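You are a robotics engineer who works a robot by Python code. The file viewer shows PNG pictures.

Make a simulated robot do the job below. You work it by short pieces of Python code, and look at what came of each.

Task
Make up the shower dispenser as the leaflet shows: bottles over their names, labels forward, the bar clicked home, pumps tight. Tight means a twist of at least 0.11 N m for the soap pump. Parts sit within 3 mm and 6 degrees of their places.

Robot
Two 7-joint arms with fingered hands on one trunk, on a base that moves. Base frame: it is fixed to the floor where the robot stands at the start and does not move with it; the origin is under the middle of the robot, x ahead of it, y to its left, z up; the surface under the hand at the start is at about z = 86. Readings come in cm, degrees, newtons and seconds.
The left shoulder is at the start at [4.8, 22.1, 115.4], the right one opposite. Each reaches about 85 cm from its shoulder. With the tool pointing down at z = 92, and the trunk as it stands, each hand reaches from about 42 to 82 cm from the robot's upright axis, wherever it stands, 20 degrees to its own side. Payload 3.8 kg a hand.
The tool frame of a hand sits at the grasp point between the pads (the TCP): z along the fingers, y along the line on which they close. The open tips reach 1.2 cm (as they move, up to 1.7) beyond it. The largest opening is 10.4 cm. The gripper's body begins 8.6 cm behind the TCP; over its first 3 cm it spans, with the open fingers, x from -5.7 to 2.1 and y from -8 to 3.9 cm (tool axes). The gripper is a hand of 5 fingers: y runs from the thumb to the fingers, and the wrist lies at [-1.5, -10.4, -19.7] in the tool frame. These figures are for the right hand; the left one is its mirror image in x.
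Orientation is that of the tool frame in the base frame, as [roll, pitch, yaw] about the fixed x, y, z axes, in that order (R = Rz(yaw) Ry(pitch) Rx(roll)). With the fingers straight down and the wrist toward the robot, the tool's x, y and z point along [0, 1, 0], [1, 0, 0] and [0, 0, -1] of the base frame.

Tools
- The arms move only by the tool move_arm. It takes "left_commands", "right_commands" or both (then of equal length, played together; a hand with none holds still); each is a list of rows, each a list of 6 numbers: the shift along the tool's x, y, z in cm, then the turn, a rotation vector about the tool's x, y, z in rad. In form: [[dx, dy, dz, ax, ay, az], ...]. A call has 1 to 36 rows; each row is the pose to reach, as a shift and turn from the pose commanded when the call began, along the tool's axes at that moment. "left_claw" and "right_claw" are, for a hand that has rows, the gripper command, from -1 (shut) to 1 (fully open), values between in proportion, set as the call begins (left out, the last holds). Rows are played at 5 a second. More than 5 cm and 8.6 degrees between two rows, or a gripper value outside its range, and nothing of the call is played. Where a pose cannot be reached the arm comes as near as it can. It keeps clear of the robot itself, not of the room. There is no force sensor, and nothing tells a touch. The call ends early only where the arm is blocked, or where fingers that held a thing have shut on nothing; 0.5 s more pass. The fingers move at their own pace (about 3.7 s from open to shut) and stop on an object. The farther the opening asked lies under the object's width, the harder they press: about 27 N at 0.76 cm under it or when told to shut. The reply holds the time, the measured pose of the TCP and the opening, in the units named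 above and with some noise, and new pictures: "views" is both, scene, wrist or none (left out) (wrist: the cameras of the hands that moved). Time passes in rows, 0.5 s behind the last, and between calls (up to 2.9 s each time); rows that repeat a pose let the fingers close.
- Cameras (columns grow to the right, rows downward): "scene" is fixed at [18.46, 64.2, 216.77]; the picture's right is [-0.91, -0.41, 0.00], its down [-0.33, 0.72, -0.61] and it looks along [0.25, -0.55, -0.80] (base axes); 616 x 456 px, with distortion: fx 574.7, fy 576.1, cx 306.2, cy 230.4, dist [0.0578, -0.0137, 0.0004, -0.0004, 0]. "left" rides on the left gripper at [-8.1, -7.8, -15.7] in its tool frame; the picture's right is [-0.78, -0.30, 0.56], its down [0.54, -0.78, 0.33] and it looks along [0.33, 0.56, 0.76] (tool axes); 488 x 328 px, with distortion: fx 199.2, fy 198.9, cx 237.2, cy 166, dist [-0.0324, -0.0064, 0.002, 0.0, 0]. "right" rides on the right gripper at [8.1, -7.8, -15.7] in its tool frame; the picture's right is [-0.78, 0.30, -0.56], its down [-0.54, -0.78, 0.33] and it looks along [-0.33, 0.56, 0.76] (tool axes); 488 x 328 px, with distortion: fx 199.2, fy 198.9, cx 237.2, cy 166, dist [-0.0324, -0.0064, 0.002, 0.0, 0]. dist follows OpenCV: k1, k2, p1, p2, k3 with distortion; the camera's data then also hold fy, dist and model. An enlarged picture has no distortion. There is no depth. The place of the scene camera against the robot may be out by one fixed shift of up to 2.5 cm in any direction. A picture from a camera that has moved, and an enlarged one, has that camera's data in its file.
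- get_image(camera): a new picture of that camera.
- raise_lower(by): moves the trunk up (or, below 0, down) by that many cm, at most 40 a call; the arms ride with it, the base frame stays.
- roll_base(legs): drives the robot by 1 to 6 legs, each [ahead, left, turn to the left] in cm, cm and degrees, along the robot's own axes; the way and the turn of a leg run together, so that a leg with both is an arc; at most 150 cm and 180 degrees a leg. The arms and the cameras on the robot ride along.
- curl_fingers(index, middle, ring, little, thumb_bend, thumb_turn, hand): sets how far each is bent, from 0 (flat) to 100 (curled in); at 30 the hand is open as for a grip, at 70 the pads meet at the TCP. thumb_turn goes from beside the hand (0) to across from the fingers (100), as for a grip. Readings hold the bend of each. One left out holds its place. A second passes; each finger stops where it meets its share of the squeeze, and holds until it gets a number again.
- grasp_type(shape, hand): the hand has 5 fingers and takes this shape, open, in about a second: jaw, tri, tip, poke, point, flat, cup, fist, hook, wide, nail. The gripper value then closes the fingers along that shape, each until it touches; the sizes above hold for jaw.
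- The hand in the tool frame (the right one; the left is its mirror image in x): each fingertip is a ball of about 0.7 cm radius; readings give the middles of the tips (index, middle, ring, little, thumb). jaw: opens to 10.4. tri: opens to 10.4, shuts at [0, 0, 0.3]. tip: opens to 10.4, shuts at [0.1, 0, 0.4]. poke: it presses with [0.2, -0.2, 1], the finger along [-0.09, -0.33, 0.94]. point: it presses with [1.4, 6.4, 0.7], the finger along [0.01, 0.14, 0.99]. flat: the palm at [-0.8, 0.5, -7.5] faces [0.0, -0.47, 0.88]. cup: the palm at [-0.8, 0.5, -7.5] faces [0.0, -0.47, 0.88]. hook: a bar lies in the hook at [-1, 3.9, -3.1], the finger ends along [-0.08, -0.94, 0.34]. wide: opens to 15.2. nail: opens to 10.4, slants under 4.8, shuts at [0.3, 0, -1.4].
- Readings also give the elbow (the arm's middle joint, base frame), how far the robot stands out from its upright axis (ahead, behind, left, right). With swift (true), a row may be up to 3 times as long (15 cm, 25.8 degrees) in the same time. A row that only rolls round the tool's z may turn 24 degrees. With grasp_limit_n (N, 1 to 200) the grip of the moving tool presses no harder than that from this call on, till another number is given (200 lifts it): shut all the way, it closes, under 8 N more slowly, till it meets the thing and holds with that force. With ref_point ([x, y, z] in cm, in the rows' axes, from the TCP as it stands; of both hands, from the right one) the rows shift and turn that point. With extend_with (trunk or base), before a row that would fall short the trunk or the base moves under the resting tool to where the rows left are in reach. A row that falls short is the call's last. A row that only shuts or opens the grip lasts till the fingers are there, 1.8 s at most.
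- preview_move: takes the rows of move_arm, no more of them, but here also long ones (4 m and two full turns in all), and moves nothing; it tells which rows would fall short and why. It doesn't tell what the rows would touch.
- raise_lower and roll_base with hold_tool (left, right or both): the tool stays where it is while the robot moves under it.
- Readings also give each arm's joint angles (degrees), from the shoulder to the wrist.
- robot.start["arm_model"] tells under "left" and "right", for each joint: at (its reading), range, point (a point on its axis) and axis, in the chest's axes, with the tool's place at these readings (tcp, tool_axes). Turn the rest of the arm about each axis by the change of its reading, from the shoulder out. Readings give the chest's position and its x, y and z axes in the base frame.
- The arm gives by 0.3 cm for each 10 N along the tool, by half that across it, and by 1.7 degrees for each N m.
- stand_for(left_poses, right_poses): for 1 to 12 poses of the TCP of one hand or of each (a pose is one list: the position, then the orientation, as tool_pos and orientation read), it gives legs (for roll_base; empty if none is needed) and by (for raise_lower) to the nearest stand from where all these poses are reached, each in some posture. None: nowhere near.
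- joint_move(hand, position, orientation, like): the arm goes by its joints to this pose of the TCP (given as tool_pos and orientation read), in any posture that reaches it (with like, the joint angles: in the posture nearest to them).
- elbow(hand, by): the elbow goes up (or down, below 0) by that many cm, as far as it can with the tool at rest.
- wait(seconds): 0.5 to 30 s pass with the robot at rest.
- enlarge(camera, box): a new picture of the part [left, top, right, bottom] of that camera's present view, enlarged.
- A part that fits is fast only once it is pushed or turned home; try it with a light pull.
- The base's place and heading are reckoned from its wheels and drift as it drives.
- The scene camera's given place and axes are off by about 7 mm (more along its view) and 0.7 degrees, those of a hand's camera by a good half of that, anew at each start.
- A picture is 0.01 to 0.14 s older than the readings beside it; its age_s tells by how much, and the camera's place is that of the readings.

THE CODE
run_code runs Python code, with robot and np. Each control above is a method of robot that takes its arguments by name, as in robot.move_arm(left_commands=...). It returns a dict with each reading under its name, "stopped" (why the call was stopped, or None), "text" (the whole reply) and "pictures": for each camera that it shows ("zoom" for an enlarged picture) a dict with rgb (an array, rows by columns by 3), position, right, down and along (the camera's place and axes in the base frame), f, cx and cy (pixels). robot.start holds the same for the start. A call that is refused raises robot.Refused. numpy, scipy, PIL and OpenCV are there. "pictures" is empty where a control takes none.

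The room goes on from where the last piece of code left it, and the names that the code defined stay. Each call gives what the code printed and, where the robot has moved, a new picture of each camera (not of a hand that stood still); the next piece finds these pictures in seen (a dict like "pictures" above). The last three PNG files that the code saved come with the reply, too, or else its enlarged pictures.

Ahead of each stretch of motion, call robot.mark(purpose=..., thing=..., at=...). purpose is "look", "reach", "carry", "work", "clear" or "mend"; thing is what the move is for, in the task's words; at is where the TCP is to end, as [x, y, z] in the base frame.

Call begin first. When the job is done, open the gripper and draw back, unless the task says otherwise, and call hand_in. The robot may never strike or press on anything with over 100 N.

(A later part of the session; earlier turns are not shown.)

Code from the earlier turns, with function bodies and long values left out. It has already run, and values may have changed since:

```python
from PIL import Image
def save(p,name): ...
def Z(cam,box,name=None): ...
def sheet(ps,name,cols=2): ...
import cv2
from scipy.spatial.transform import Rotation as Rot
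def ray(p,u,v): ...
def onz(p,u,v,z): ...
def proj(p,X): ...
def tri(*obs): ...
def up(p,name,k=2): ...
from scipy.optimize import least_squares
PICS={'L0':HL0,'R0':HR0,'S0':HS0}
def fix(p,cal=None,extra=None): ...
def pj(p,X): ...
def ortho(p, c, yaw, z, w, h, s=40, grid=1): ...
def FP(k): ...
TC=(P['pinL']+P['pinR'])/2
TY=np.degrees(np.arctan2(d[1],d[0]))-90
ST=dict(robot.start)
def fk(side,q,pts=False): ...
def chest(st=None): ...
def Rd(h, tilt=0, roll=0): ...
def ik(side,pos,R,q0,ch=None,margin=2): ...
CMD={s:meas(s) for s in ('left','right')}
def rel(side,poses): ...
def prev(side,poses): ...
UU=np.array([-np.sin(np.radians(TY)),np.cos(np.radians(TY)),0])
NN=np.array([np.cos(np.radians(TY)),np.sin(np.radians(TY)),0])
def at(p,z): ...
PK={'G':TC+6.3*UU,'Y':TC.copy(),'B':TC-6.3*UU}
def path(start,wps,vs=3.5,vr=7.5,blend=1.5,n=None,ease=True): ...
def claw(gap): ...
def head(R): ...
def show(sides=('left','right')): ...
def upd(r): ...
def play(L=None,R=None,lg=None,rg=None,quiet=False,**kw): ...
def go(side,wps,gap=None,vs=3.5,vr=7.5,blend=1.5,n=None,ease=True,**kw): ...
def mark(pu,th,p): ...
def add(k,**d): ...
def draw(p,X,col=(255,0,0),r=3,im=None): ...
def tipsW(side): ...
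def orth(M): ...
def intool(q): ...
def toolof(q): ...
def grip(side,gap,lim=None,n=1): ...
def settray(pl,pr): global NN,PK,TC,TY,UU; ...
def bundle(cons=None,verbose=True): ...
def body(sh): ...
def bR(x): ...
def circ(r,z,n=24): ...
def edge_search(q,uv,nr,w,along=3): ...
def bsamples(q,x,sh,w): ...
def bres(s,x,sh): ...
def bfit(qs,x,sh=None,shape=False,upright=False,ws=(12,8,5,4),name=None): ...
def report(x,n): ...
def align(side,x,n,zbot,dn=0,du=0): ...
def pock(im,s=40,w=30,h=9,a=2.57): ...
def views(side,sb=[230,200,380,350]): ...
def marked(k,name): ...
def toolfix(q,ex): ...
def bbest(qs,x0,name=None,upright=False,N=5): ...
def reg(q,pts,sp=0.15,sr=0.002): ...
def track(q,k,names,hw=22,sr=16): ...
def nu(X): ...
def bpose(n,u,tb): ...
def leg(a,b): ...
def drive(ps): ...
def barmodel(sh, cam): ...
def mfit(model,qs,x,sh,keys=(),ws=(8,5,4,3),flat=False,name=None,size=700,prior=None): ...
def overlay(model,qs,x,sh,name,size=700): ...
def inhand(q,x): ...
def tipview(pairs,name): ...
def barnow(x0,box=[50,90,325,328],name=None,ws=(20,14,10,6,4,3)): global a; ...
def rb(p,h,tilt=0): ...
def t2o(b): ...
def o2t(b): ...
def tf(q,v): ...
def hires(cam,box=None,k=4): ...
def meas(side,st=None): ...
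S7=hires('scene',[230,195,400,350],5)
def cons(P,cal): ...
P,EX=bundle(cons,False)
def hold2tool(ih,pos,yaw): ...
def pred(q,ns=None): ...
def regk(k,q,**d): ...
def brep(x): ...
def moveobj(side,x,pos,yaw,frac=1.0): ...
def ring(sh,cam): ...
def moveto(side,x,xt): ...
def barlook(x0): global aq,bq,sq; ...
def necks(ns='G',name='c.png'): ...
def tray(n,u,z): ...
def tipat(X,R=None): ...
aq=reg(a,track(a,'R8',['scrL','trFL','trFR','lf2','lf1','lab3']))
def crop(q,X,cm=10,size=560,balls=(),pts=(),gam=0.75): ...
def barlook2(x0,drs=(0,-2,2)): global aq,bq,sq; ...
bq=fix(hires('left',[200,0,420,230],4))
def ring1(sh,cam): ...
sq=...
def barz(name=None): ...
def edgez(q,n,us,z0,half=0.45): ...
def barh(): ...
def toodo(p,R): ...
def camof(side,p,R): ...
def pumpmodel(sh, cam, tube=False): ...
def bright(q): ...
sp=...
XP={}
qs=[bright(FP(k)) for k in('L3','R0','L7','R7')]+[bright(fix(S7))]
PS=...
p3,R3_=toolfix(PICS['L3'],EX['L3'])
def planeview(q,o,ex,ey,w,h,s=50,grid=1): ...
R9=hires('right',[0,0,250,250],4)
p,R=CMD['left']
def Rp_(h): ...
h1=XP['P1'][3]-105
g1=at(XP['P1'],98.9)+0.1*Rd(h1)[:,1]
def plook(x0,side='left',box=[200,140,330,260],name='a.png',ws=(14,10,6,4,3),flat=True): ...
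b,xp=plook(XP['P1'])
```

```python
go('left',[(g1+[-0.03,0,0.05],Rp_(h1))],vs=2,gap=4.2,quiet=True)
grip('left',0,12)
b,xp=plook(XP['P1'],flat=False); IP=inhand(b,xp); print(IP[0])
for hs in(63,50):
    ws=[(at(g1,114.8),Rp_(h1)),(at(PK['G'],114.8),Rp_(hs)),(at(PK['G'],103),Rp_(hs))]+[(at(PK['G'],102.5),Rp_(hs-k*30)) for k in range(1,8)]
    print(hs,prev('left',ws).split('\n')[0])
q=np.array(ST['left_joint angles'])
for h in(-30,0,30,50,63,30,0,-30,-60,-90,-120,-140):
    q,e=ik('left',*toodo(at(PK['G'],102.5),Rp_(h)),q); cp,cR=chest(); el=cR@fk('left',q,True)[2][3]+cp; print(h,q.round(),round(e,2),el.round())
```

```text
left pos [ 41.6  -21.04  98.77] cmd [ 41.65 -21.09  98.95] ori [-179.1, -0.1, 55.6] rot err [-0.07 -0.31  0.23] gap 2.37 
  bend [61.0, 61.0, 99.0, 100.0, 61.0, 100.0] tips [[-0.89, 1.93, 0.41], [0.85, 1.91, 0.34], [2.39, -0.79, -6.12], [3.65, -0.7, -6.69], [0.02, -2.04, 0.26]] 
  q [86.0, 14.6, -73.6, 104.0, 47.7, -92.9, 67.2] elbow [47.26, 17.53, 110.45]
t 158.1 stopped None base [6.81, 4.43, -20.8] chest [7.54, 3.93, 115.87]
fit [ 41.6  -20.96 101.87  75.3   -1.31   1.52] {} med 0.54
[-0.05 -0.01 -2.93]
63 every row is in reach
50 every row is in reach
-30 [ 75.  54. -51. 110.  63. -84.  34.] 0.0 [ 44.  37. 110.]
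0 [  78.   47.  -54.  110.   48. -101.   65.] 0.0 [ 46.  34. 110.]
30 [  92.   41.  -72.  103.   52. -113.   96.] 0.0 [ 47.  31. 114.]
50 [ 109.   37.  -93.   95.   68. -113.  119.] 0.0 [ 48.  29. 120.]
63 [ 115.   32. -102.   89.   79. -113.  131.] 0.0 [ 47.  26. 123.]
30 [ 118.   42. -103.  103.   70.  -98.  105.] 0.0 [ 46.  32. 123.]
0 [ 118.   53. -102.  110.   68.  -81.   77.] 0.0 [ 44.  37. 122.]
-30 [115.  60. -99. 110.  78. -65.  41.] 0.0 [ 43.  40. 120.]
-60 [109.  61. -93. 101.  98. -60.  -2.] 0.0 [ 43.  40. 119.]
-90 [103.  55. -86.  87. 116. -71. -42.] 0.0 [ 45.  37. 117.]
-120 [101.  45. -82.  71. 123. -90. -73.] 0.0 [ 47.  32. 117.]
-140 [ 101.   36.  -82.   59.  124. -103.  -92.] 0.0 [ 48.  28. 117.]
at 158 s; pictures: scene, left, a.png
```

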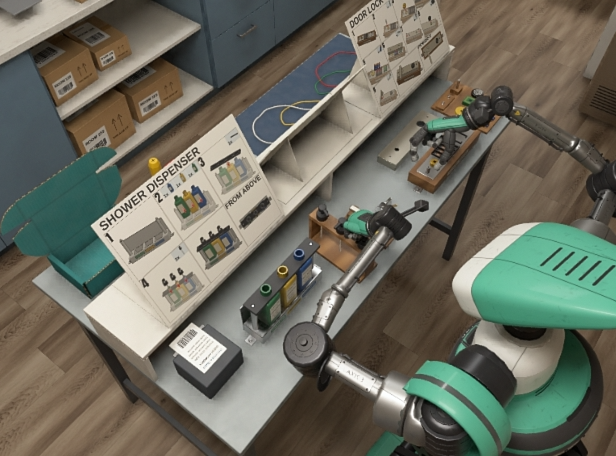

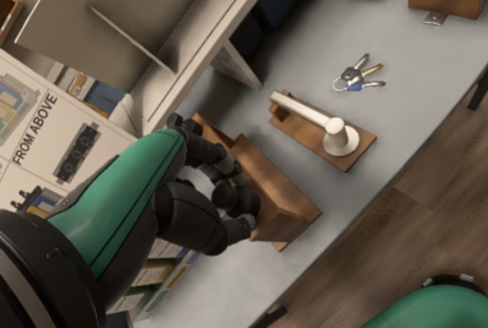

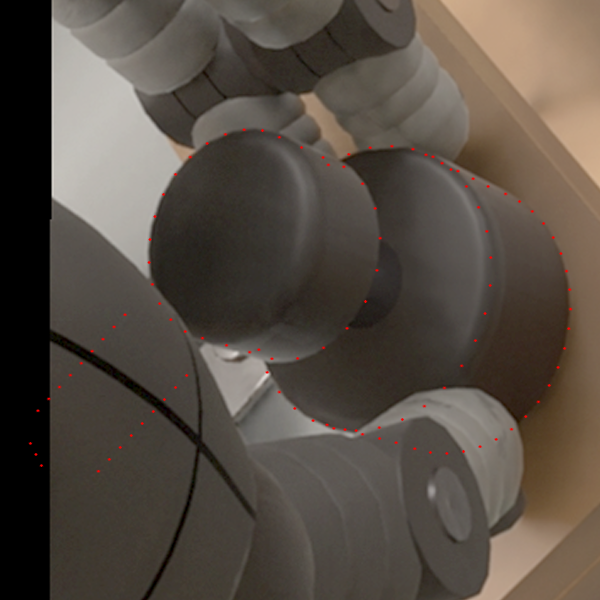

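```python
hs=45
mark('carry','pump',at(PK['G'],103))
p,R=CMD['left']
go('left',[(at(p,112),R),(at(p,115.5)+0.2*(at(PK['G'],0)-at(p,0)),Rp_(h1+10)),(at(PK['G'],114.8),Rp_(hs))],vs=2.8,blend=1.5)
RN=['bpR','trFL','lf3','lf2','lf1','shelf','lab1','lab2','lab3','hand','hb','pinR']
def three(lb=[190,130,350,270]):
    global aq,bq,sq
    a=hires('right',[0,0,250,250],4); aq=reg(a,track(a,'R9',RN)); aq=fix(hires('right',[0,0,130,125],6),None,aq['ex']); bq=fix(hires('left',lb,5)); sq=fix(hires('scene',[235,205,335,320],6))
three(); save(aq,'a.png'); save(bq,'b.png'); save(sq,'c.png')
p,R=meas('left'); Xe=at(p,p[2]-11.2)
print([pj(q,np.array([Xe,P['nG']])).round().tolist() for q in(aq,bq,sq)])
```

```text
left pos [ 56.34   3.84 114.72] cmd [ 56.58   3.72 114.8 ] ori [-178.7, 0.0, 132.0] rot err [-0.07  0.07 -0.03] gap 2.38 
  bend [61.0, 61.0, 100.0, 100.0, 61.0, 100.0] tips [[-1.0, 1.77, 0.41], [0.88, 1.91, 0.45], [2.55, -0.45, -6.52], [3.68, -0.63, -7.03], [0.02, -2.04, 0.26]] 
  q [138.3, 31.6, -112.3, 88.1, 89.8, -105.5, 107.7] elbow [42.96, 28.05, 131.92]
t 162.2 stopped None base [6.81, 4.43, -20.8] chest [7.52, 3.94, 115.79]
reg [-0.16  0.02  0.  ] [-0.03 -0.03 -0.  ] res [-0.  -0.1  0.1 -0.1 -0.1  0.   0.   0.1 -0.2 -0.   0.3  0.1 -0.3  0.   0.1  0.1 -0.2  0.1 -0.2  0.   0.1 -0.1]
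[[[509.0, 580.0], [547.0, 622.0]], [[471.0, 437.0], [496.0, 434.0]], [[184.0, 483.0], [181.0, 501.0]]]
at 162 s; pictures: scene, left, a.png, b.png, c.png
```

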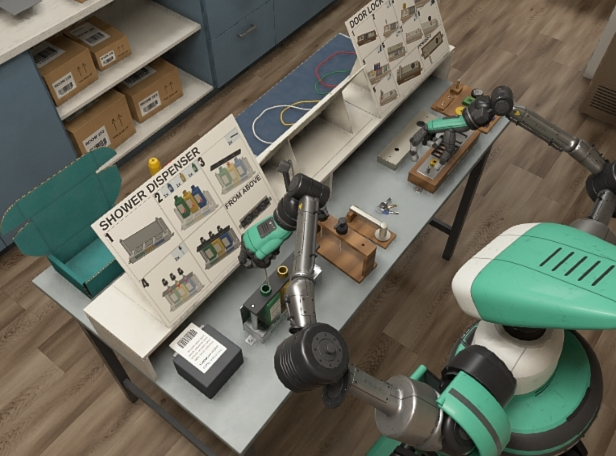

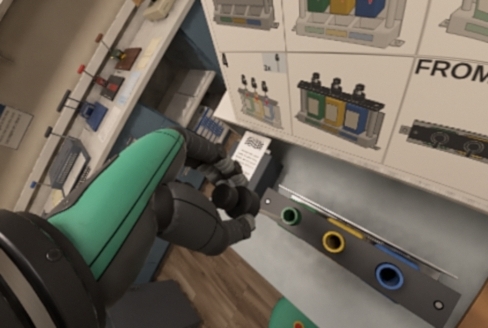

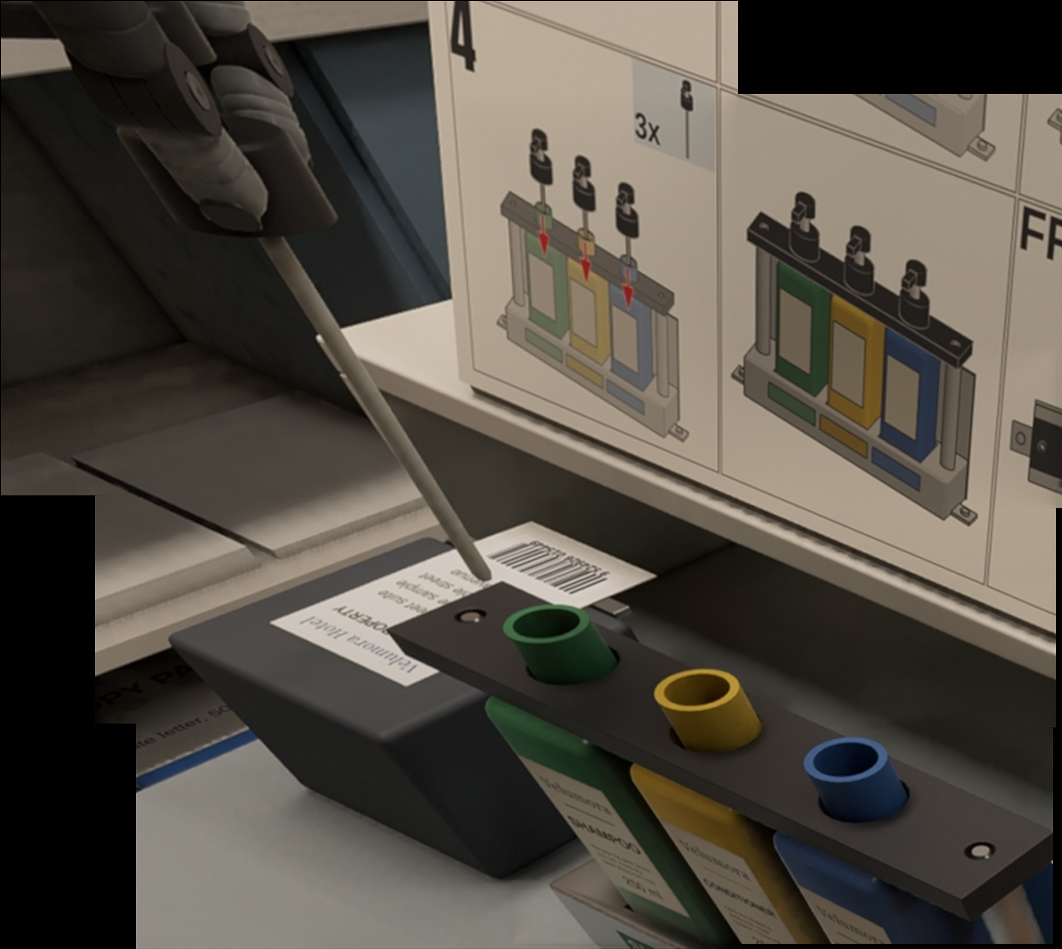

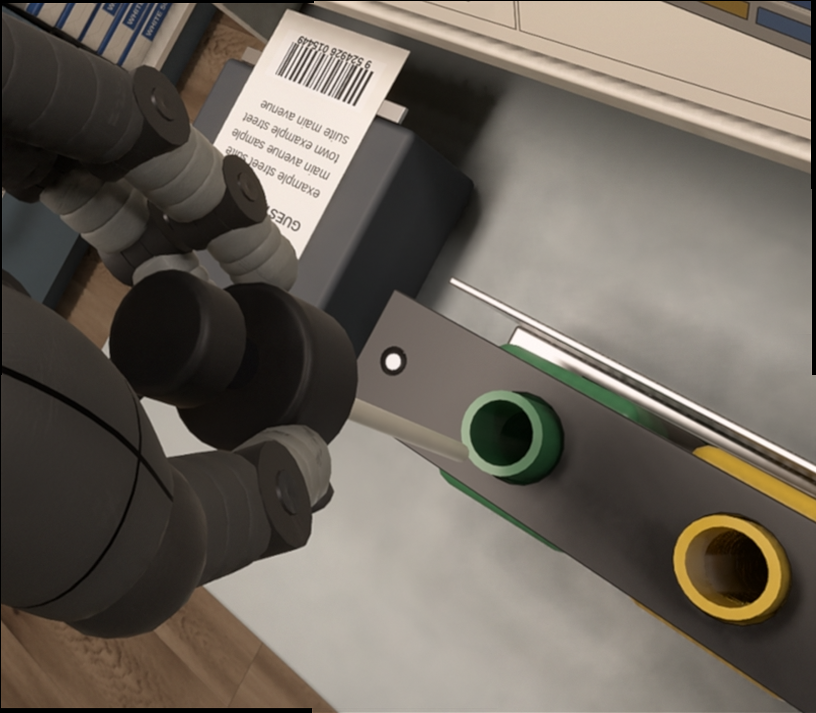

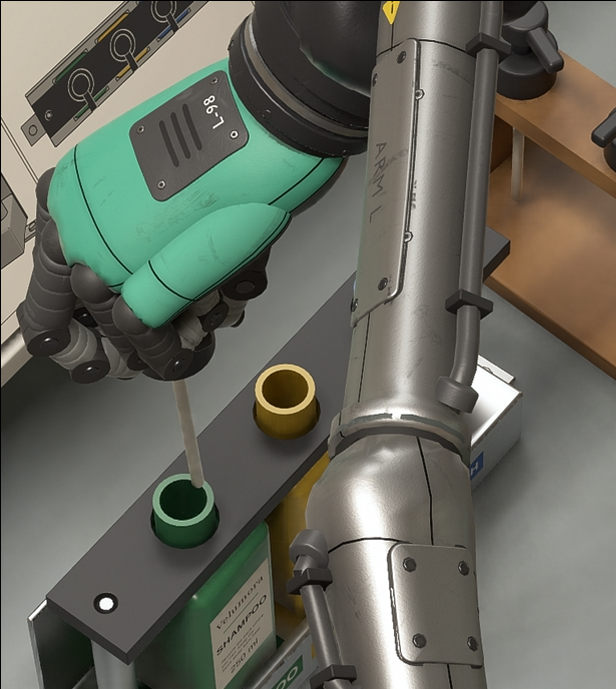

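```python
E,e=tri((aq,482,574),(sq,197,483)); print(E,e,tri((aq,482,574),(sq,197,483),(bq,464,455)))
NK={}
for n in 'GYB':
    xr,_=mfit(ring,[aq,sq] if n!='B' else [aq],[*at(PK[n],101.95),0,0,0],dict(ri=0.95,ro=1.23),flat=True,ws=(8,5,4,3),prior=np.array([1,1,.01,1,1,1])); NK[n]=xr[:3]; print(n,nu(NK[n]-PK[n]))
p,R=meas('left'); ax=(p-E)/np.linalg.norm(p-E); print('tilt',np.degrees(np.arccos(ax[2])),np.linalg.norm(p-E))
def xof(top,ax,yaw):
    D=Rot.align_vectors([ax],[[0,0,1]])[0]*Rot.from_euler('z',yaw,degrees=True); return np.array([*top,*D.as_euler('ZYX',degrees=True)])
tm=lambda sh,cam:pumpmodel(sh,cam,True)
xp,_=mfit(tm,[bright(aq),bright(bq),bright(sq)],xof(p+2.93*ax,ax,150),PS,ws=(6,4,3),name='a.png',size=520,prior=np.array([.1,.1,.1,1,1,1]))
ax2=bR(xp)[:,2]; print(ax,ax2,xp[:3]-13.9*ax2)
```

```text
[ 55.72   3.88 104.02] [0.01, 0.01] (array([ 55.77,   3.81, 103.95]), [0.11, 0.03, 0.12])
fit [ 56.56   3.71 101.97   0.     0.    -0.  ] {} med 0.44
G [-0.02 -0.01  1.54]
fit [ 55.32  -2.64 101.98   0.     0.    -0.  ] {} med 0.39
Y [ 0.07 -0.08  1.55]
fit [ 53.98  -8.75 101.95   0.     0.    -0.01] {} med 0.48
B [-0.    0.06  1.52]
tilt 3.3255744518531096 10.722095848241992
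fit [ 56.58   3.92 117.52 151.28  -3.2    2.26] {} med 0.92
[ 0.06 -0.    1.  ] [0.07 0.01 1.  ] [ 55.64   3.81 103.65]
at 162 s; pictures: a.png
```

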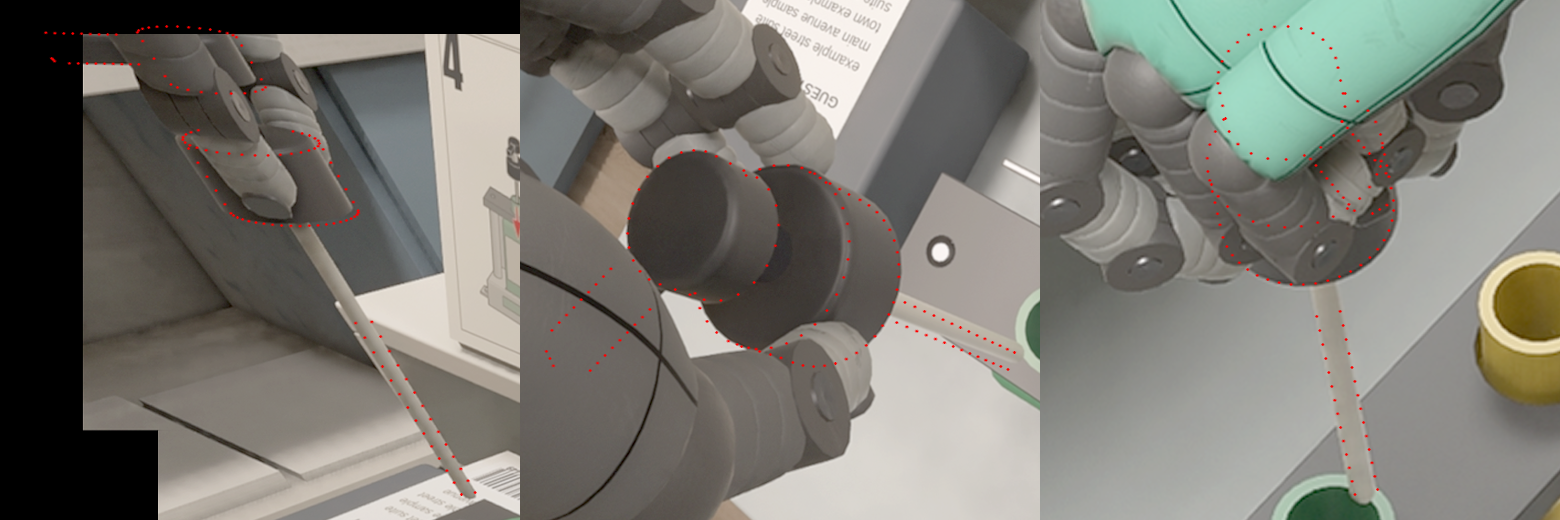

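```python
axm=(ax+ax2)/np.linalg.norm(ax+ax2); xp=xof(xp[:3],axm,151)
def vert(n,z,yaw): return np.array([*at(NK[n],z),yaw,0,0])
go('left',[moveto('left',xp,vert('G',116.8,151)),moveto('left',xp,vert('G',106.85,151))],vs=1.5,vr=2,blend=0.3)
def four(lb=[190,130,350,270]):
    global aq,bq,sq
    a=hires('right',[0,0,250,250],4); aq=reg(a,track(a,'R9',RN)); aq=fix(hires('right',[25,40,125,115],6),None,aq['ex']); bq=fix(hires('left',lb,5)); sq=fix(hires('scene',[235,225,335,320],6))
def prep(x,n):
    c=x[:3]+bR(x)@[0,0,-PS['zb']]; print('top',nu(x[:3]-at(NK[n],0)),'collar bottom',nu(c-at(NK[n],0)),'spout %.1f (from forward %.1f)'%(x[3],(x[3]-TY)%360-180),'tilt',x[4:])
four()
for qs in([aq,sq],[bq],[aq,bq,sq]):
    xp,_=mfit(pumpmodel,[bright(q) for q in qs],vert('G',106.85,151),PS,ws=(14,10,6,4,3),name='a.png',size=520,prior=np.array([.3,.3,.3,2,.3,.3])); prep(xp,'G')
sheet([crop(q,at(NK['G'],103),10) for q in(aq,bq,sq)],'b.png',3)
```

```text
left pos [ 56.85   3.58 103.98] cmd [ 56.73   3.52 104.13] ori [178.7, 2.5, 132.0] rot err [-0.12  0.07  0.02] gap 2.36 
  bend [61.0, 62.0, 100.0, 100.0, 61.0, 100.0] tips [[-1.0, 1.77, 0.41], [0.9, 1.78, 0.37], [2.55, -0.45, -6.52], [3.68, -0.63, -7.03], [-0.11, -1.91, 0.26]] 
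  q [130.2, 34.3, -116.6, 99.0, 81.1, -97.4, 120.6] elbow [44.73, 28.86, 127.92]
t 164.8 stopped None base [6.81, 4.43, -20.8] chest [7.51, 3.88, 115.87]
reg [-0.17  0.02 -0.01] [-0.03 -0.03 -0.01] res [-0.4 -0.1  0.3 -0.1 -0.   0.   0.2  0.1 -0.1  0.  -0.   0.1 -0.1  0.   0.2  0.1 -0.1  0.  -0.1 -0.  -0.2 -0.1]
fit [ 56.46   3.76 107.07 145.15   1.17  -3.26] {} med 0.84
top [ -0.11   0.02 107.07] collar bottom [  0.07   0.21 102.79] spout 145.2 (from forward -23.1) tilt [ 1.17 -3.26]
fit [ 56.7    3.75 107.25 161.18   0.95   0.08] {} med 0.47
top [  0.13   0.06 107.25] collar bottom [  0.2    0.05 102.97] spout 161.2 (from forward -7.0) tilt [0.95 0.08]
fit [ 56.75   3.96 107.   151.9    0.26   1.47] {} med 1.04
top [  0.13   0.28 107.  ] collar bottom [  0.12   0.16 102.71] spout 151.9 (from forward -16.3) tilt [0.26 1.47]
at 165 s; pictures: scene, left, a.png, b.png
```

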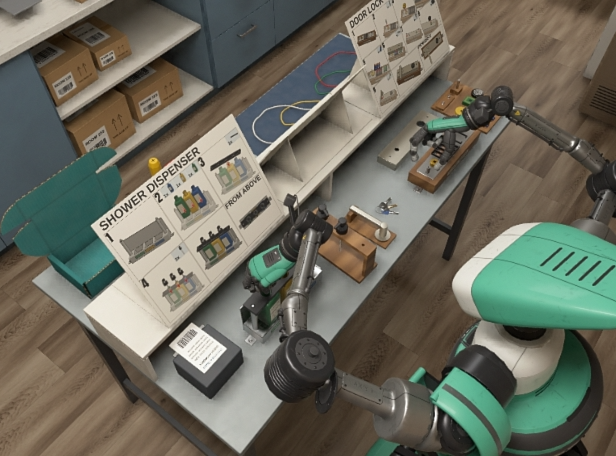

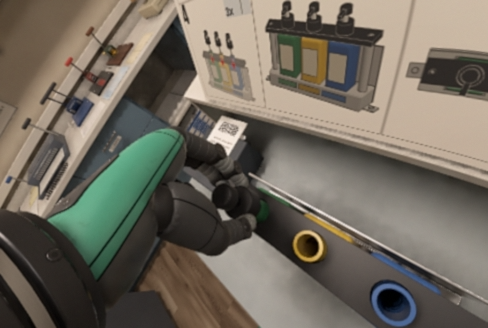

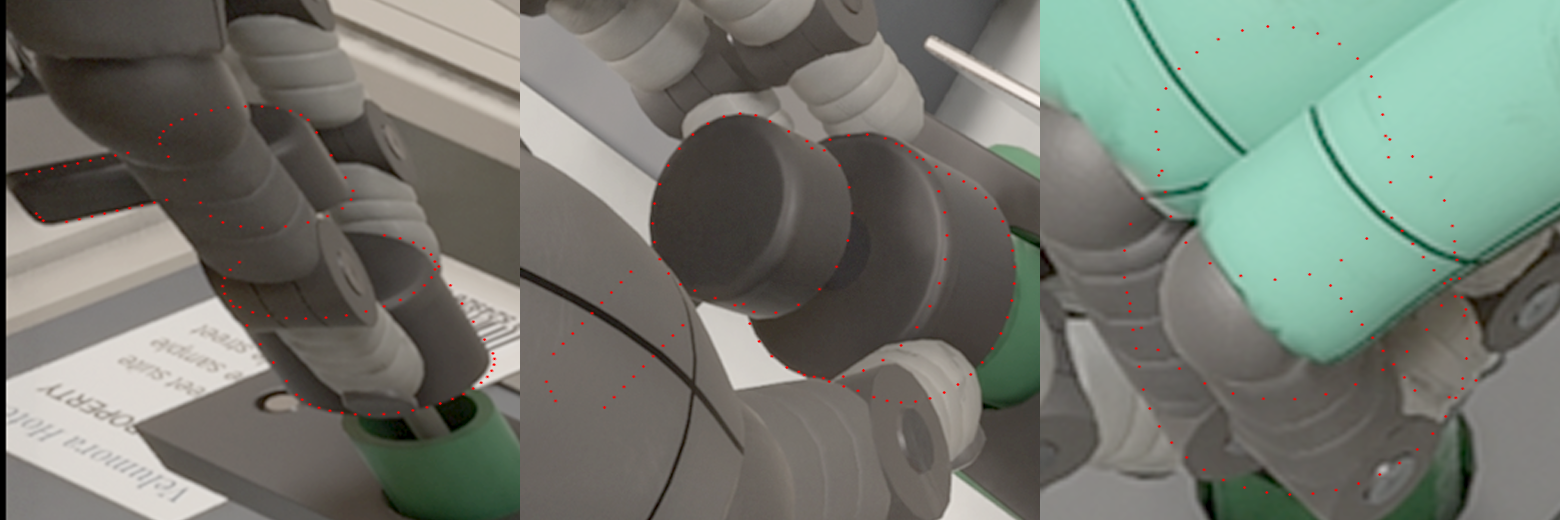

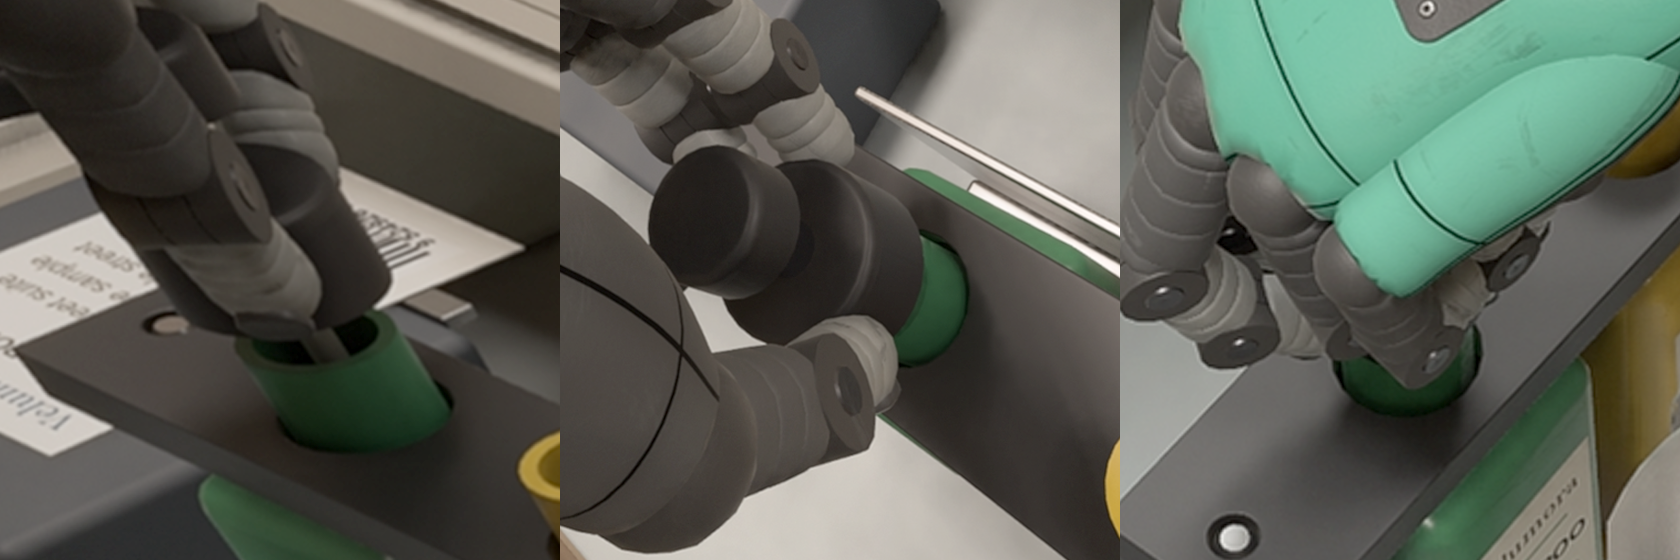

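```python
def handspheres(side='left'):
    t=np.array(ST[side+'_fingertips']); S=[]
    def chain(ps,rs):
        for a,b,r0,r1 in zip(ps,ps[1:],rs,rs[1:]):
            for k in np.linspace(0,1,6): S.append([*(np.array(a)*(1-k)+np.array(b)*k),r0*(1-k)+r1*k])
    for f in t[:2]: chain([f,[f[0]*1.3,f[1]+0.7,-1.37],[f[0]*1.5,1.9+0.75*f[1],-3.76],[f[0]*1.5,2.6,-8]],[.75,.85,.95,1.2])
    f=t[4]; chain([f,[-.2,f[1]*0.9-1.4,-2.1],[-.2,-3.9,-5],[-.2,-3.2,-7.5],[0,-3,-10]],[.9,1.05,1.2,2.0,2.0])
    for x in(2.5,4): chain([[x,-0.7,-6.3],[x,1.5,-4.2],[x+.3,3,-5],[x+.5,2,-9]],[.9,1.1,1.1,1.2]); chain([[x-1,1,-10],[x-2,-8,-17]],[2.8,3.5])
    S=np.array(S); p,R=meas(side); S[:,:3]=S[:,:3]@R.T+p; return S
def visible(q,X,S):
    d=X-q['position']; L=np.linalg.norm(d,axis=1); d/=L[:,None]; c=S[:,:3]-q['position']; t=d@c.T
    dist2=(c**2).sum(1)[None]-t**2; return ~((dist2<S[:,3]**2)&(t<L[:,None]-0.2)).any(1)
def mfit(model,qs,x,sh,keys=(),ws=(8,5,4,3),flat=False,name=None,size=700,prior=None,occ=None,quiet=False):
    sh=dict(sh); x=np.array(x,float); keys=list(keys); xi=x.copy()
    for w in ws:
        S=[]
        for q in qs:
            R=bR(x); cam=R.T@(q['position']-x[:3]); X,Tn=model(sh,cam); uv=pj(q,X@R.T+x[:3]); t=pj(q,(X+0.01*Tn)@R.T+x[:3])-uv; t/=np.linalg.norm(t,axis=1)[:,None]; nr=np.stack([t[:,1],-t[:,0]],1)
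            e,ok=edge_search(q,uv,nr,w,2); H,W=q['rgb'].shape[:2]; ok&=(uv[:,0]>w+8)&(uv[:,0]<W-w-8)&(uv[:,1]>w+8)&(uv[:,1]<H-w-8)
            if occ is not None: ok&=visible(q,X@R.T+x[:3],occ)
            S.append((q,cam,e[ok],nr[ok],ok,X[ok]))
        def f(v):
            s2=dict(sh,**dict(zip(keys,v[6:]))); R=bR(v)
            return np.concatenate([((pj(q,(model(s2,cam)[0][ok] if keys else X)@R.T+v[:3])-e)*nr).sum(1) for q,cam,e,nr,ok,X in S]+([v[4:6]*10]*10 if flat else [v[4:6]*0.01])+([(v[:6]-xi)/prior] if prior is not None else []))
        o=least_squares(f,np.concatenate([x,[sh[k] for k in keys]]),loss='cauchy',f_scale=max(0.8,w/4),max_nfev=25); x=o.x[:6]; sh.update(zip(keys,o.x[6:]))
    n=sum(len(s[2]) for s in S); sh['med']=np.median(np.abs(o.fun[:n])); sh['inl']=int((np.abs(o.fun[:n])<1).sum())
    if not quiet: print('fit',x,{k:round(float(sh[k]),2) for k in keys},'med',sh['med'].round(2),'inliers',sh['inl'],'of',n)
    return x,sh
XBAR=np.array([*at(TC+0.02*UU,100.5),TY,0,0])
def staticmodel(free):
    def m(sh,cam):
        X=[];Tn=[]
        for sx in(-1,1):
            for y in np.linspace(-.97,.97,50): X.append([sx*2.09,y*12.34,0]);Tn.append([0,1,0])
            for x in np.linspace(-.8,.8,10): X.append([x*2.09,sx*12.34,0]);Tn.append([1,0,0])
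        c=circ(1,0,28); t=np.stack([-c[:,1],c[:,0],c[:,2]],1)
        for y in(11.16,-11.16): X+=list(c*0.46+[0,y,0]); Tn+=list(t)
        for n in free:
            for r in(0.95,1.23): X+=list(c*r+bR(XBAR).T@(at(NK[n],101.96)-XBAR[:3])); Tn+=list(t)
        return np.array(X),np.array(Tn,float)
    return m
def regbar(q,free,name=None):
    m=staticmodel(free); X,Tn=m({},None); X=X@bR(XBAR).T+XBAR[:3]; Tn=Tn@bR(XBAR).T; ex=np.zeros(6); q=bright(q); occ=handspheres()
    for n in 'GYB':
        if n not in free: occ=np.vstack([occ]+[[*at(NK[n],z),1.9] for z in(101.3,102.3,103.5,105)])
    for w in(14,9,5,3):
        g=fix(q,None,ex); uv=pj(g,X); t=pj(g,X+.01*Tn)-uv; t/=np.linalg.norm(t,axis=1)[:,None]; nr=np.stack([t[:,1],-t[:,0]],1)
        e,ok=edge_search(q,uv,nr,w,2); H,W=q['rgb'].shape[:2]; ok&=visible(g,X,occ)&(uv[:,0]>25)&(uv[:,0]<W-25)&(uv[:,1]>25)&(uv[:,1]<H-25)
        o=least_squares(lambda v:np.concatenate([((pj(fix(q,None,v),X[ok])-e[ok])*nr[ok]).sum(1),v[:3]/0.1,v[3:]/0.001]),ex,loss='cauchy',f_scale=max(1,w/4)); ex=o.x
    print('regbar',ex[:3],np.degrees(ex[3:]),'med %.2f'%np.median(np.abs(o.fun)),ok.sum()); g=fix(q,None,ex); g['ex']=ex
    if name: Image.fromarray(draw(g,X[ok],r=1)).save(name)
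    return g
def plook2(n,x0,free,scene=False,yaws=(0,),dz=(0,),prior=(.3,.3,.5,5,.5,.5)):
    global aq,bq,sq,TOOL
    a=hires('right',[0,0,250,250],4); ex=reg(a,track(a,'R9',RN))['ex']; aq=bright(fix(hires('right',[25,40,125,115],6),None,ex))
    b=hires('left',[170,80,420,328],4); bq=regbar(b,free); TOOL=toolfix(b,bq['ex']); sq=bright(fix(hires('scene',[235,225,335,320],6)))
    occ=handspheres(); out=[]
    for y in yaws:
        for z in dz: out.append(mfit(pumpmodel,[aq,bq]+([sq] if scene else []),np.array(x0)+[0,0,z,y,0,0],PS,ws=(14,10,6,4,3),prior=np.array(prior),occ=occ,quiet=True))
    out.sort(key=lambda o:-o[1]['inl']); x=out[0][0]; print([(o[1]['inl'],round(o[0][2],2),round(o[0][3])) for o in out][:6]); prep(x,n)
    print('tool',nu(TOOL[0]-at(NK[n],0)),'head %.1f'%head(TOOL[1]),'cmd',nu(CMD['left'][0]-at(NK[n],0)))
    pts=lambda q:(lambda X:X[visible(q,X,occ)])(pumpmodel(PS,bR(x).T@(q['position']-x[:3]))[0]@bR(x).T+x[:3])
    sheet([crop(q,at(NK[n],103),10,pts=pts(q),gam=1) for q in(aq,bq,sq)],'a.png',3); return x
_reg=reg
def reg(q,pts,**k):
    import io,contextlib
    with contextlib.redirect_stdout(io.StringIO()): return _reg(q,pts,**k)
xp=plook2('G',vert('G',106.9,150),'YB',dz=(0,.2,-.2))
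```

```text
regbar [-0.01  0.18  0.04] [-0.02 -0.02 -0.04] med 0.48 160
[(78, np.float64(107.05), 149), (74, np.float64(107.06), 149), (73, np.float64(107.05), 148)]
top [ -0.04   0.12 107.05] collar bottom [  0.04   0.1  102.77] spout 148.6 (from forward -19.6) tilt [ 1.08 -0.  ]
tool [  0.05   0.15 104.15] head 45.1 cmd [  0.21  -0.15 104.13]
at 165 s; pictures: a.png
```

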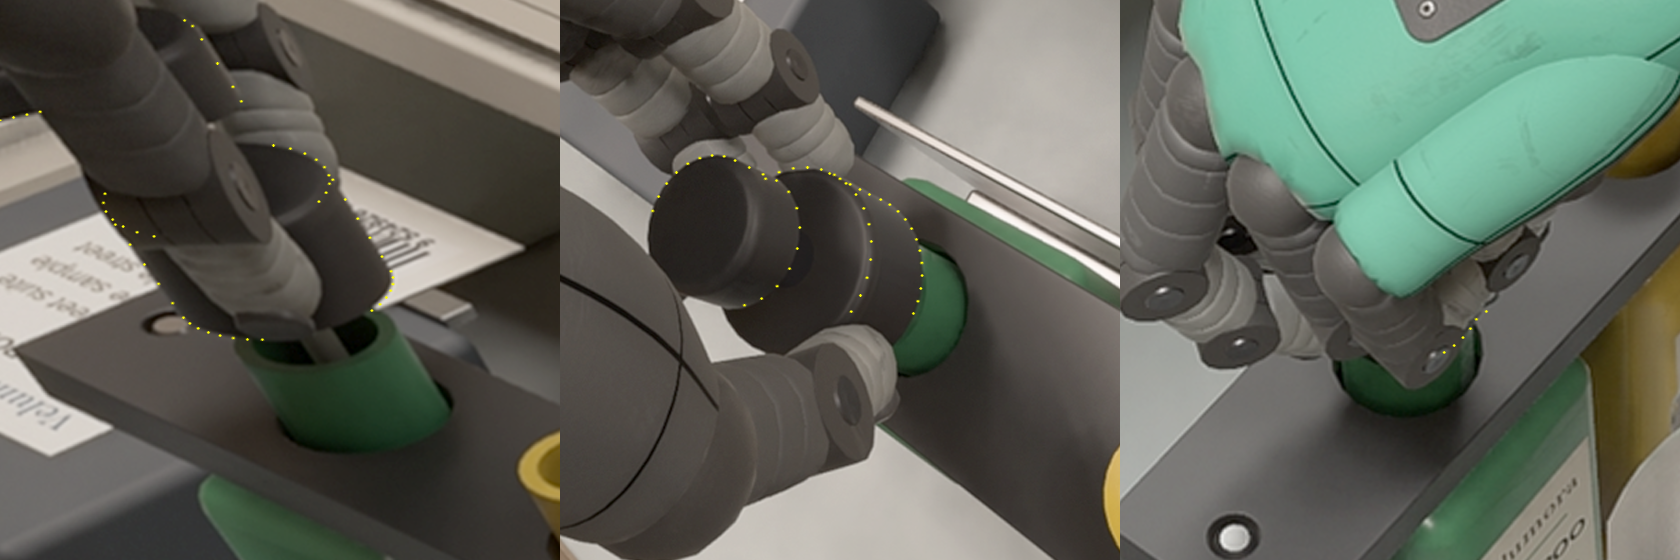

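```python
p,R=CMD['left']; d=-0.04*NN-0.1*UU
play(L=[(p+d+[0,0,-z],R) for z in(0.3,0.6,0.85,1.05,1.25)])
xp=plook2('G',vert('G',105.9,149),'YB',dz=(0,.25,-.2))
```

```text
left pos [ 56.64   3.33 103.2 ] cmd [ 56.67   3.43 102.88] ori [178.6, 2.6, 132.1] rot err [-0.12 -0.07  0.12] gap 2.44 
  bend [62.0, 62.0, 100.0, 100.0, 60.0, 100.0] tips [[-1.0, 1.77, 0.41], [0.96, 1.8, 0.27], [2.55, -0.45, -6.52], [3.68, -0.63, -7.03], [-0.03, -2.01, 0.29]] 
  q [129.8, 33.8, -117.9, 99.4, 80.8, -96.1, 121.9] elbow [44.99, 28.46, 128.12]
t 166.0 stopped None base [6.81, 4.43, -20.8] chest [7.43, 3.83, 116.01]
regbar [-0.16  0.07  0.  ] [-0.31 -0.   -0.01] med 0.51 155
[(83, np.float64(106.1), 146), (81, np.float64(106.11), 147), (81, np.float64(106.1), 146)]
top [ -0.11  -0.17 106.1 ] collar bottom [ -0.06  -0.1  101.82] spout 146.5 (from forward -21.7) tilt [ 0.27 -1.22]
tool [  0.01  -0.06 103.13] head 45.1 cmd [  0.17  -0.25 102.88]
at 166 s; pictures: scene, left, a.png
```

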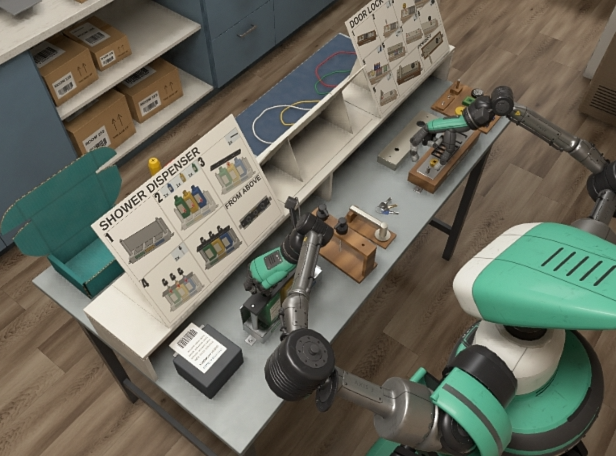

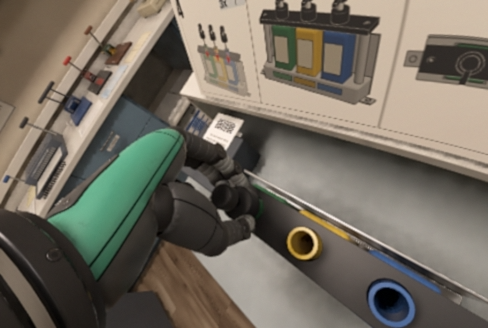

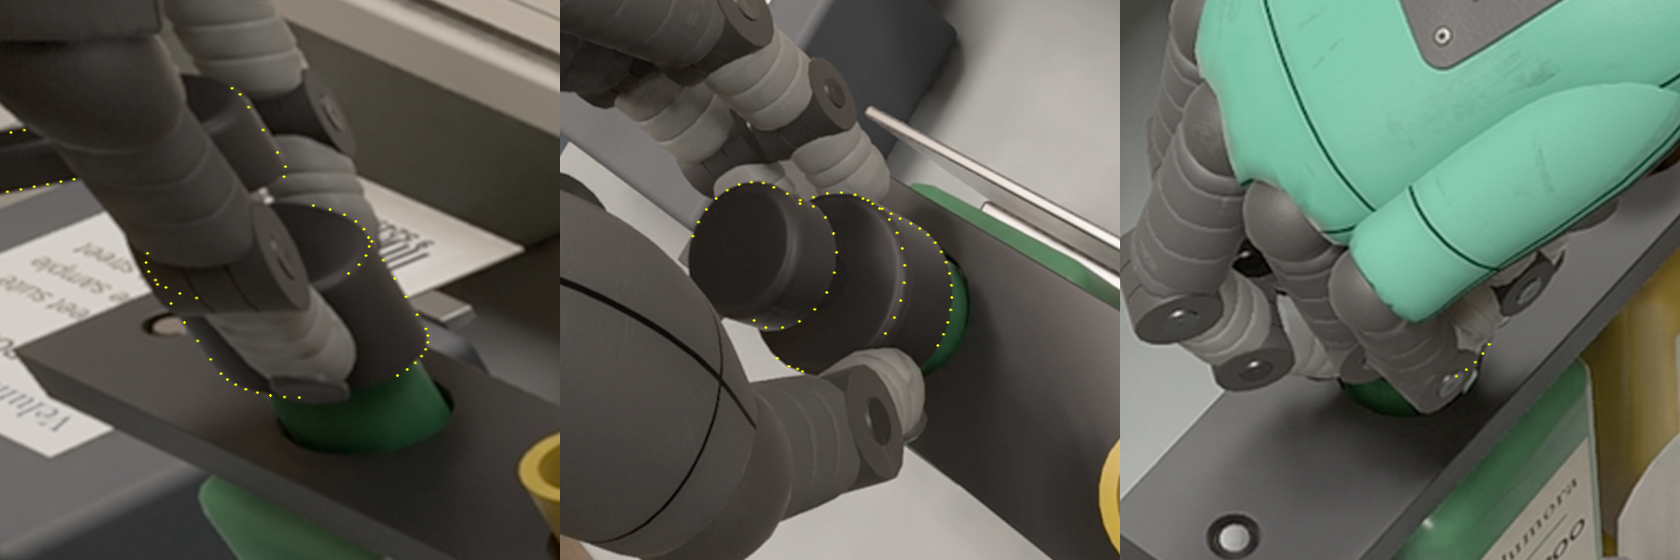

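```python
def twist(deg,dz=0,shift=(0,0),step=12,level=None,lim=None,gap=None,early=False,quiet=False,ease=True):
    p,R=CMD['left']; n=int(np.ceil(abs(deg)/step))+(1 if ease else 0); w=np.ones(n)
    if ease and n>=3: w[0]=w[-1]=0.5
    s=np.cumsum(w)/w.sum(); ps=[]; sh=shift[0]*NN+shift[1]*UU
    dR=Rot.from_matrix(R.T@Rd(head(R),level)).as_rotvec() if level is not None else np.zeros(3)
    for k in s: ps.append((p+sh*(min(1,k*3) if early else k)+[0,0,dz*k],Rot.from_euler('z',deg*k,degrees=True).as_matrix()@R@Rot.from_rotvec(dR*k).as_matrix()))
    return play(L=ps,lg=gap,quiet=quiet,**({} if lim is None else dict(grasp_limit_n=lim)))
mark('work','pump',at(NK['G'],102.5))
twist(-45,dz=-0.1,shift=(0.04,0.12),step=8,early=True)
xp=plook2('G',vert('G',105.85,102),'YB',dz=(0,.25,-.2),yaws=(0,20))
```

```text
left pos [ 56.65   3.61 102.79] cmd [ 56.74   3.54 102.78] ori [178.6, 2.6, 87.0] rot err [-0.13  0.03  0.02] gap 2.39 
  bend [61.0, 61.0, 100.0, 100.0, 60.0, 100.0] tips [[-1.0, 1.77, 0.41], [0.81, 1.87, 0.38], [2.55, -0.45, -6.52], [3.68, -0.63, -7.03], [0.04, -2.09, 0.26]] 
  q [133.3, 51.5, -119.5, 113.2, 71.5, -70.4, 82.8] elbow [42.79, 37.05, 126.04]
t 167.9 stopped None base [6.81, 4.43, -20.8] chest [7.39, 3.88, 115.94]
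regbar [ 0.04  0.44 -0.01] [ 1.    0.01 -0.47] med 0.50 170
[(87, np.float64(105.68), 101), (85, np.float64(105.68), 101), (84, np.float64(105.68), 101), (84, np.float64(105.68), 101), (83, np.float64(105.68), 101), (77, np.float64(105.68), 78)]
top [ -0.18   0.1  105.68] collar bottom [ -0.07  -0.04 101.4 ] spout 101.0 (from forward -67.2) tilt [ 2.31 -0.56]
tool [  0.02   0.09 102.63] head -0.0 cmd [  0.21  -0.13 102.78]
at 168 s; pictures: scene, left, a.png
```

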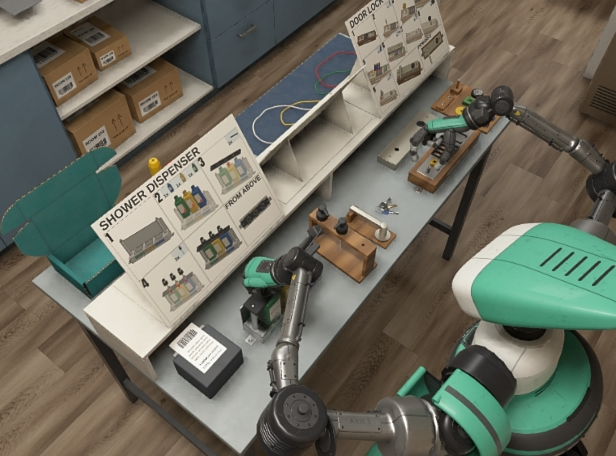

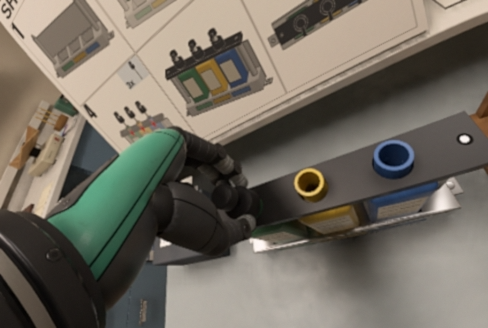

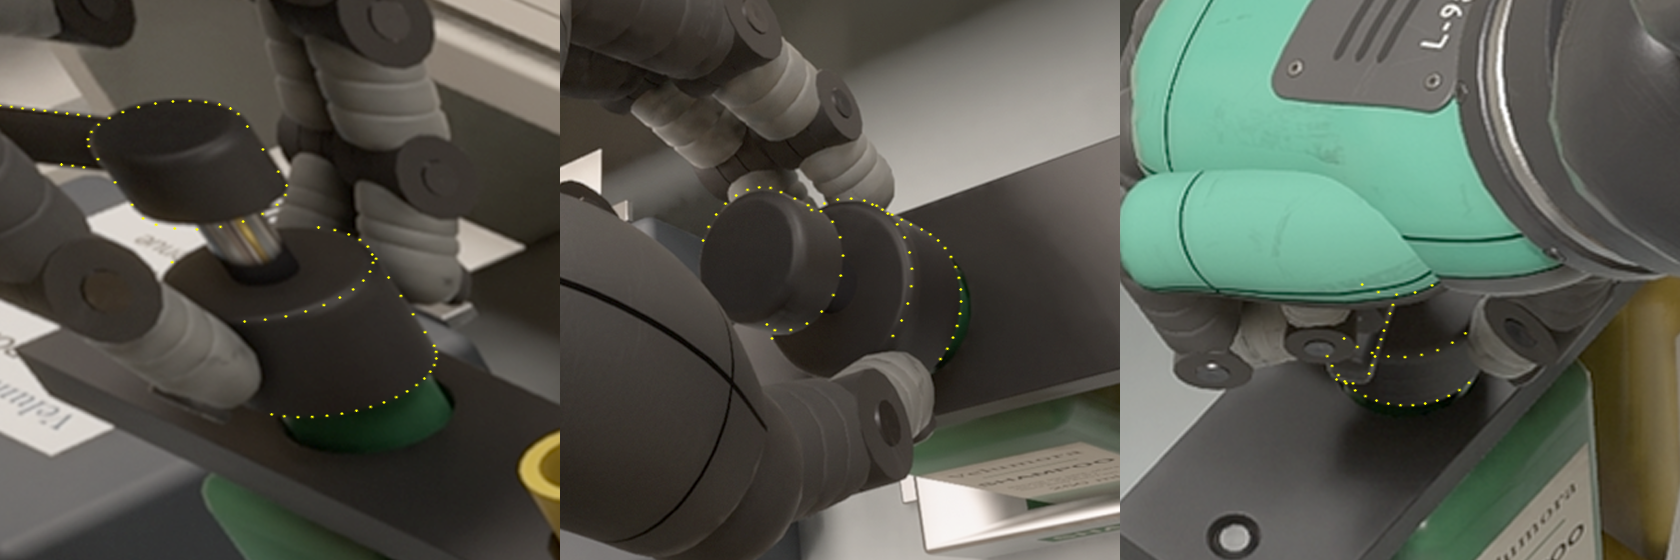

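```python
def regbar(q,free,name=None):
    m=staticmodel(free); X,Tn=m({},None); X=X@bR(XBAR).T+XBAR[:3]; Tn=Tn@bR(XBAR).T; ex=np.zeros(6); q=bright(q); occ=handspheres()
    for n in 'GYB':
        if n not in free: occ=np.vstack([occ]+[[*at(NK[n],z),1.9] for z in(101.3,102.3,103.5,105)])
    for w in(14,9,5,3):
        g=fix(q,None,ex); uv=pj(g,X); t=pj(g,X+.01*Tn)-uv; t/=np.linalg.norm(t,axis=1)[:,None]; nr=np.stack([t[:,1],-t[:,0]],1)
        e,ok=edge_search(q,uv,nr,w,2); H,W=q['rgb'].shape[:2]; ok&=visible(g,X,occ)&(uv[:,0]>25)&(uv[:,0]<W-25)&(uv[:,1]>25)&(uv[:,1]<H-25)
        o=least_squares(lambda v:np.concatenate([((pj(fix(q,None,v),X[ok])-e[ok])*nr[ok]).sum(1),v[:3]/0.1]+[v[3:]/0.007]*100),ex,loss='cauchy',f_scale=max(1,w/4)); ex=o.x
    print('regbar',ex[:3],np.degrees(ex[3:]),'med %.2f'%np.median(np.abs(o.fun[:ok.sum()])),ok.sum()); g=fix(q,None,ex); g['ex']=ex
    return g
p,R=CMD['left']
play(L=[(p+[0,0,-z],R) for z in(0.2,0.45)])
xp=plook2('G',vert('G',105.4,101),'YB',dz=(0,.25,-.2),scene=True)
```

```text
left pos [ 56.62   3.55 102.31] cmd [ 56.74   3.54 102.33] ori [178.5, 2.6, 87.1] rot err [-0.13 -0.07  0.13] gap 2.44 
  bend [61.0, 61.0, 100.0, 100.0, 60.0, 100.0] tips [[-1.0, 1.77, 0.41], [0.81, 1.87, 0.38], [2.55, -0.45, -6.52], [3.68, -0.63, -7.03], [0.01, -2.04, 0.3]] 
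  q [132.9, 51.5, -119.6, 113.2, 71.0, -70.2, 83.1] elbow [42.83, 36.63, 125.97]
t 168.6 stopped None base [6.81, 4.43, -20.8] chest [7.37, 3.88, 115.94]
regbar [ 0.02  0.06 -0.05] [ 0.04 -0.01  0.01] med 0.53 167
[(127, np.float64(105.41), 103), (119, np.float64(105.41), 103), (118, np.float64(105.41), 103)]
top [ -0.1    0.04 105.41] collar bottom [ -0.05  -0.01 101.12] spout 103.2 (from forward -65.1) tilt [ 0.87 -0.26]
tool [  0.05   0.07 102.4 ] head 0.1 cmd [  0.21  -0.13 102.33]
at 169 s; pictures: scene, left, a.png
```

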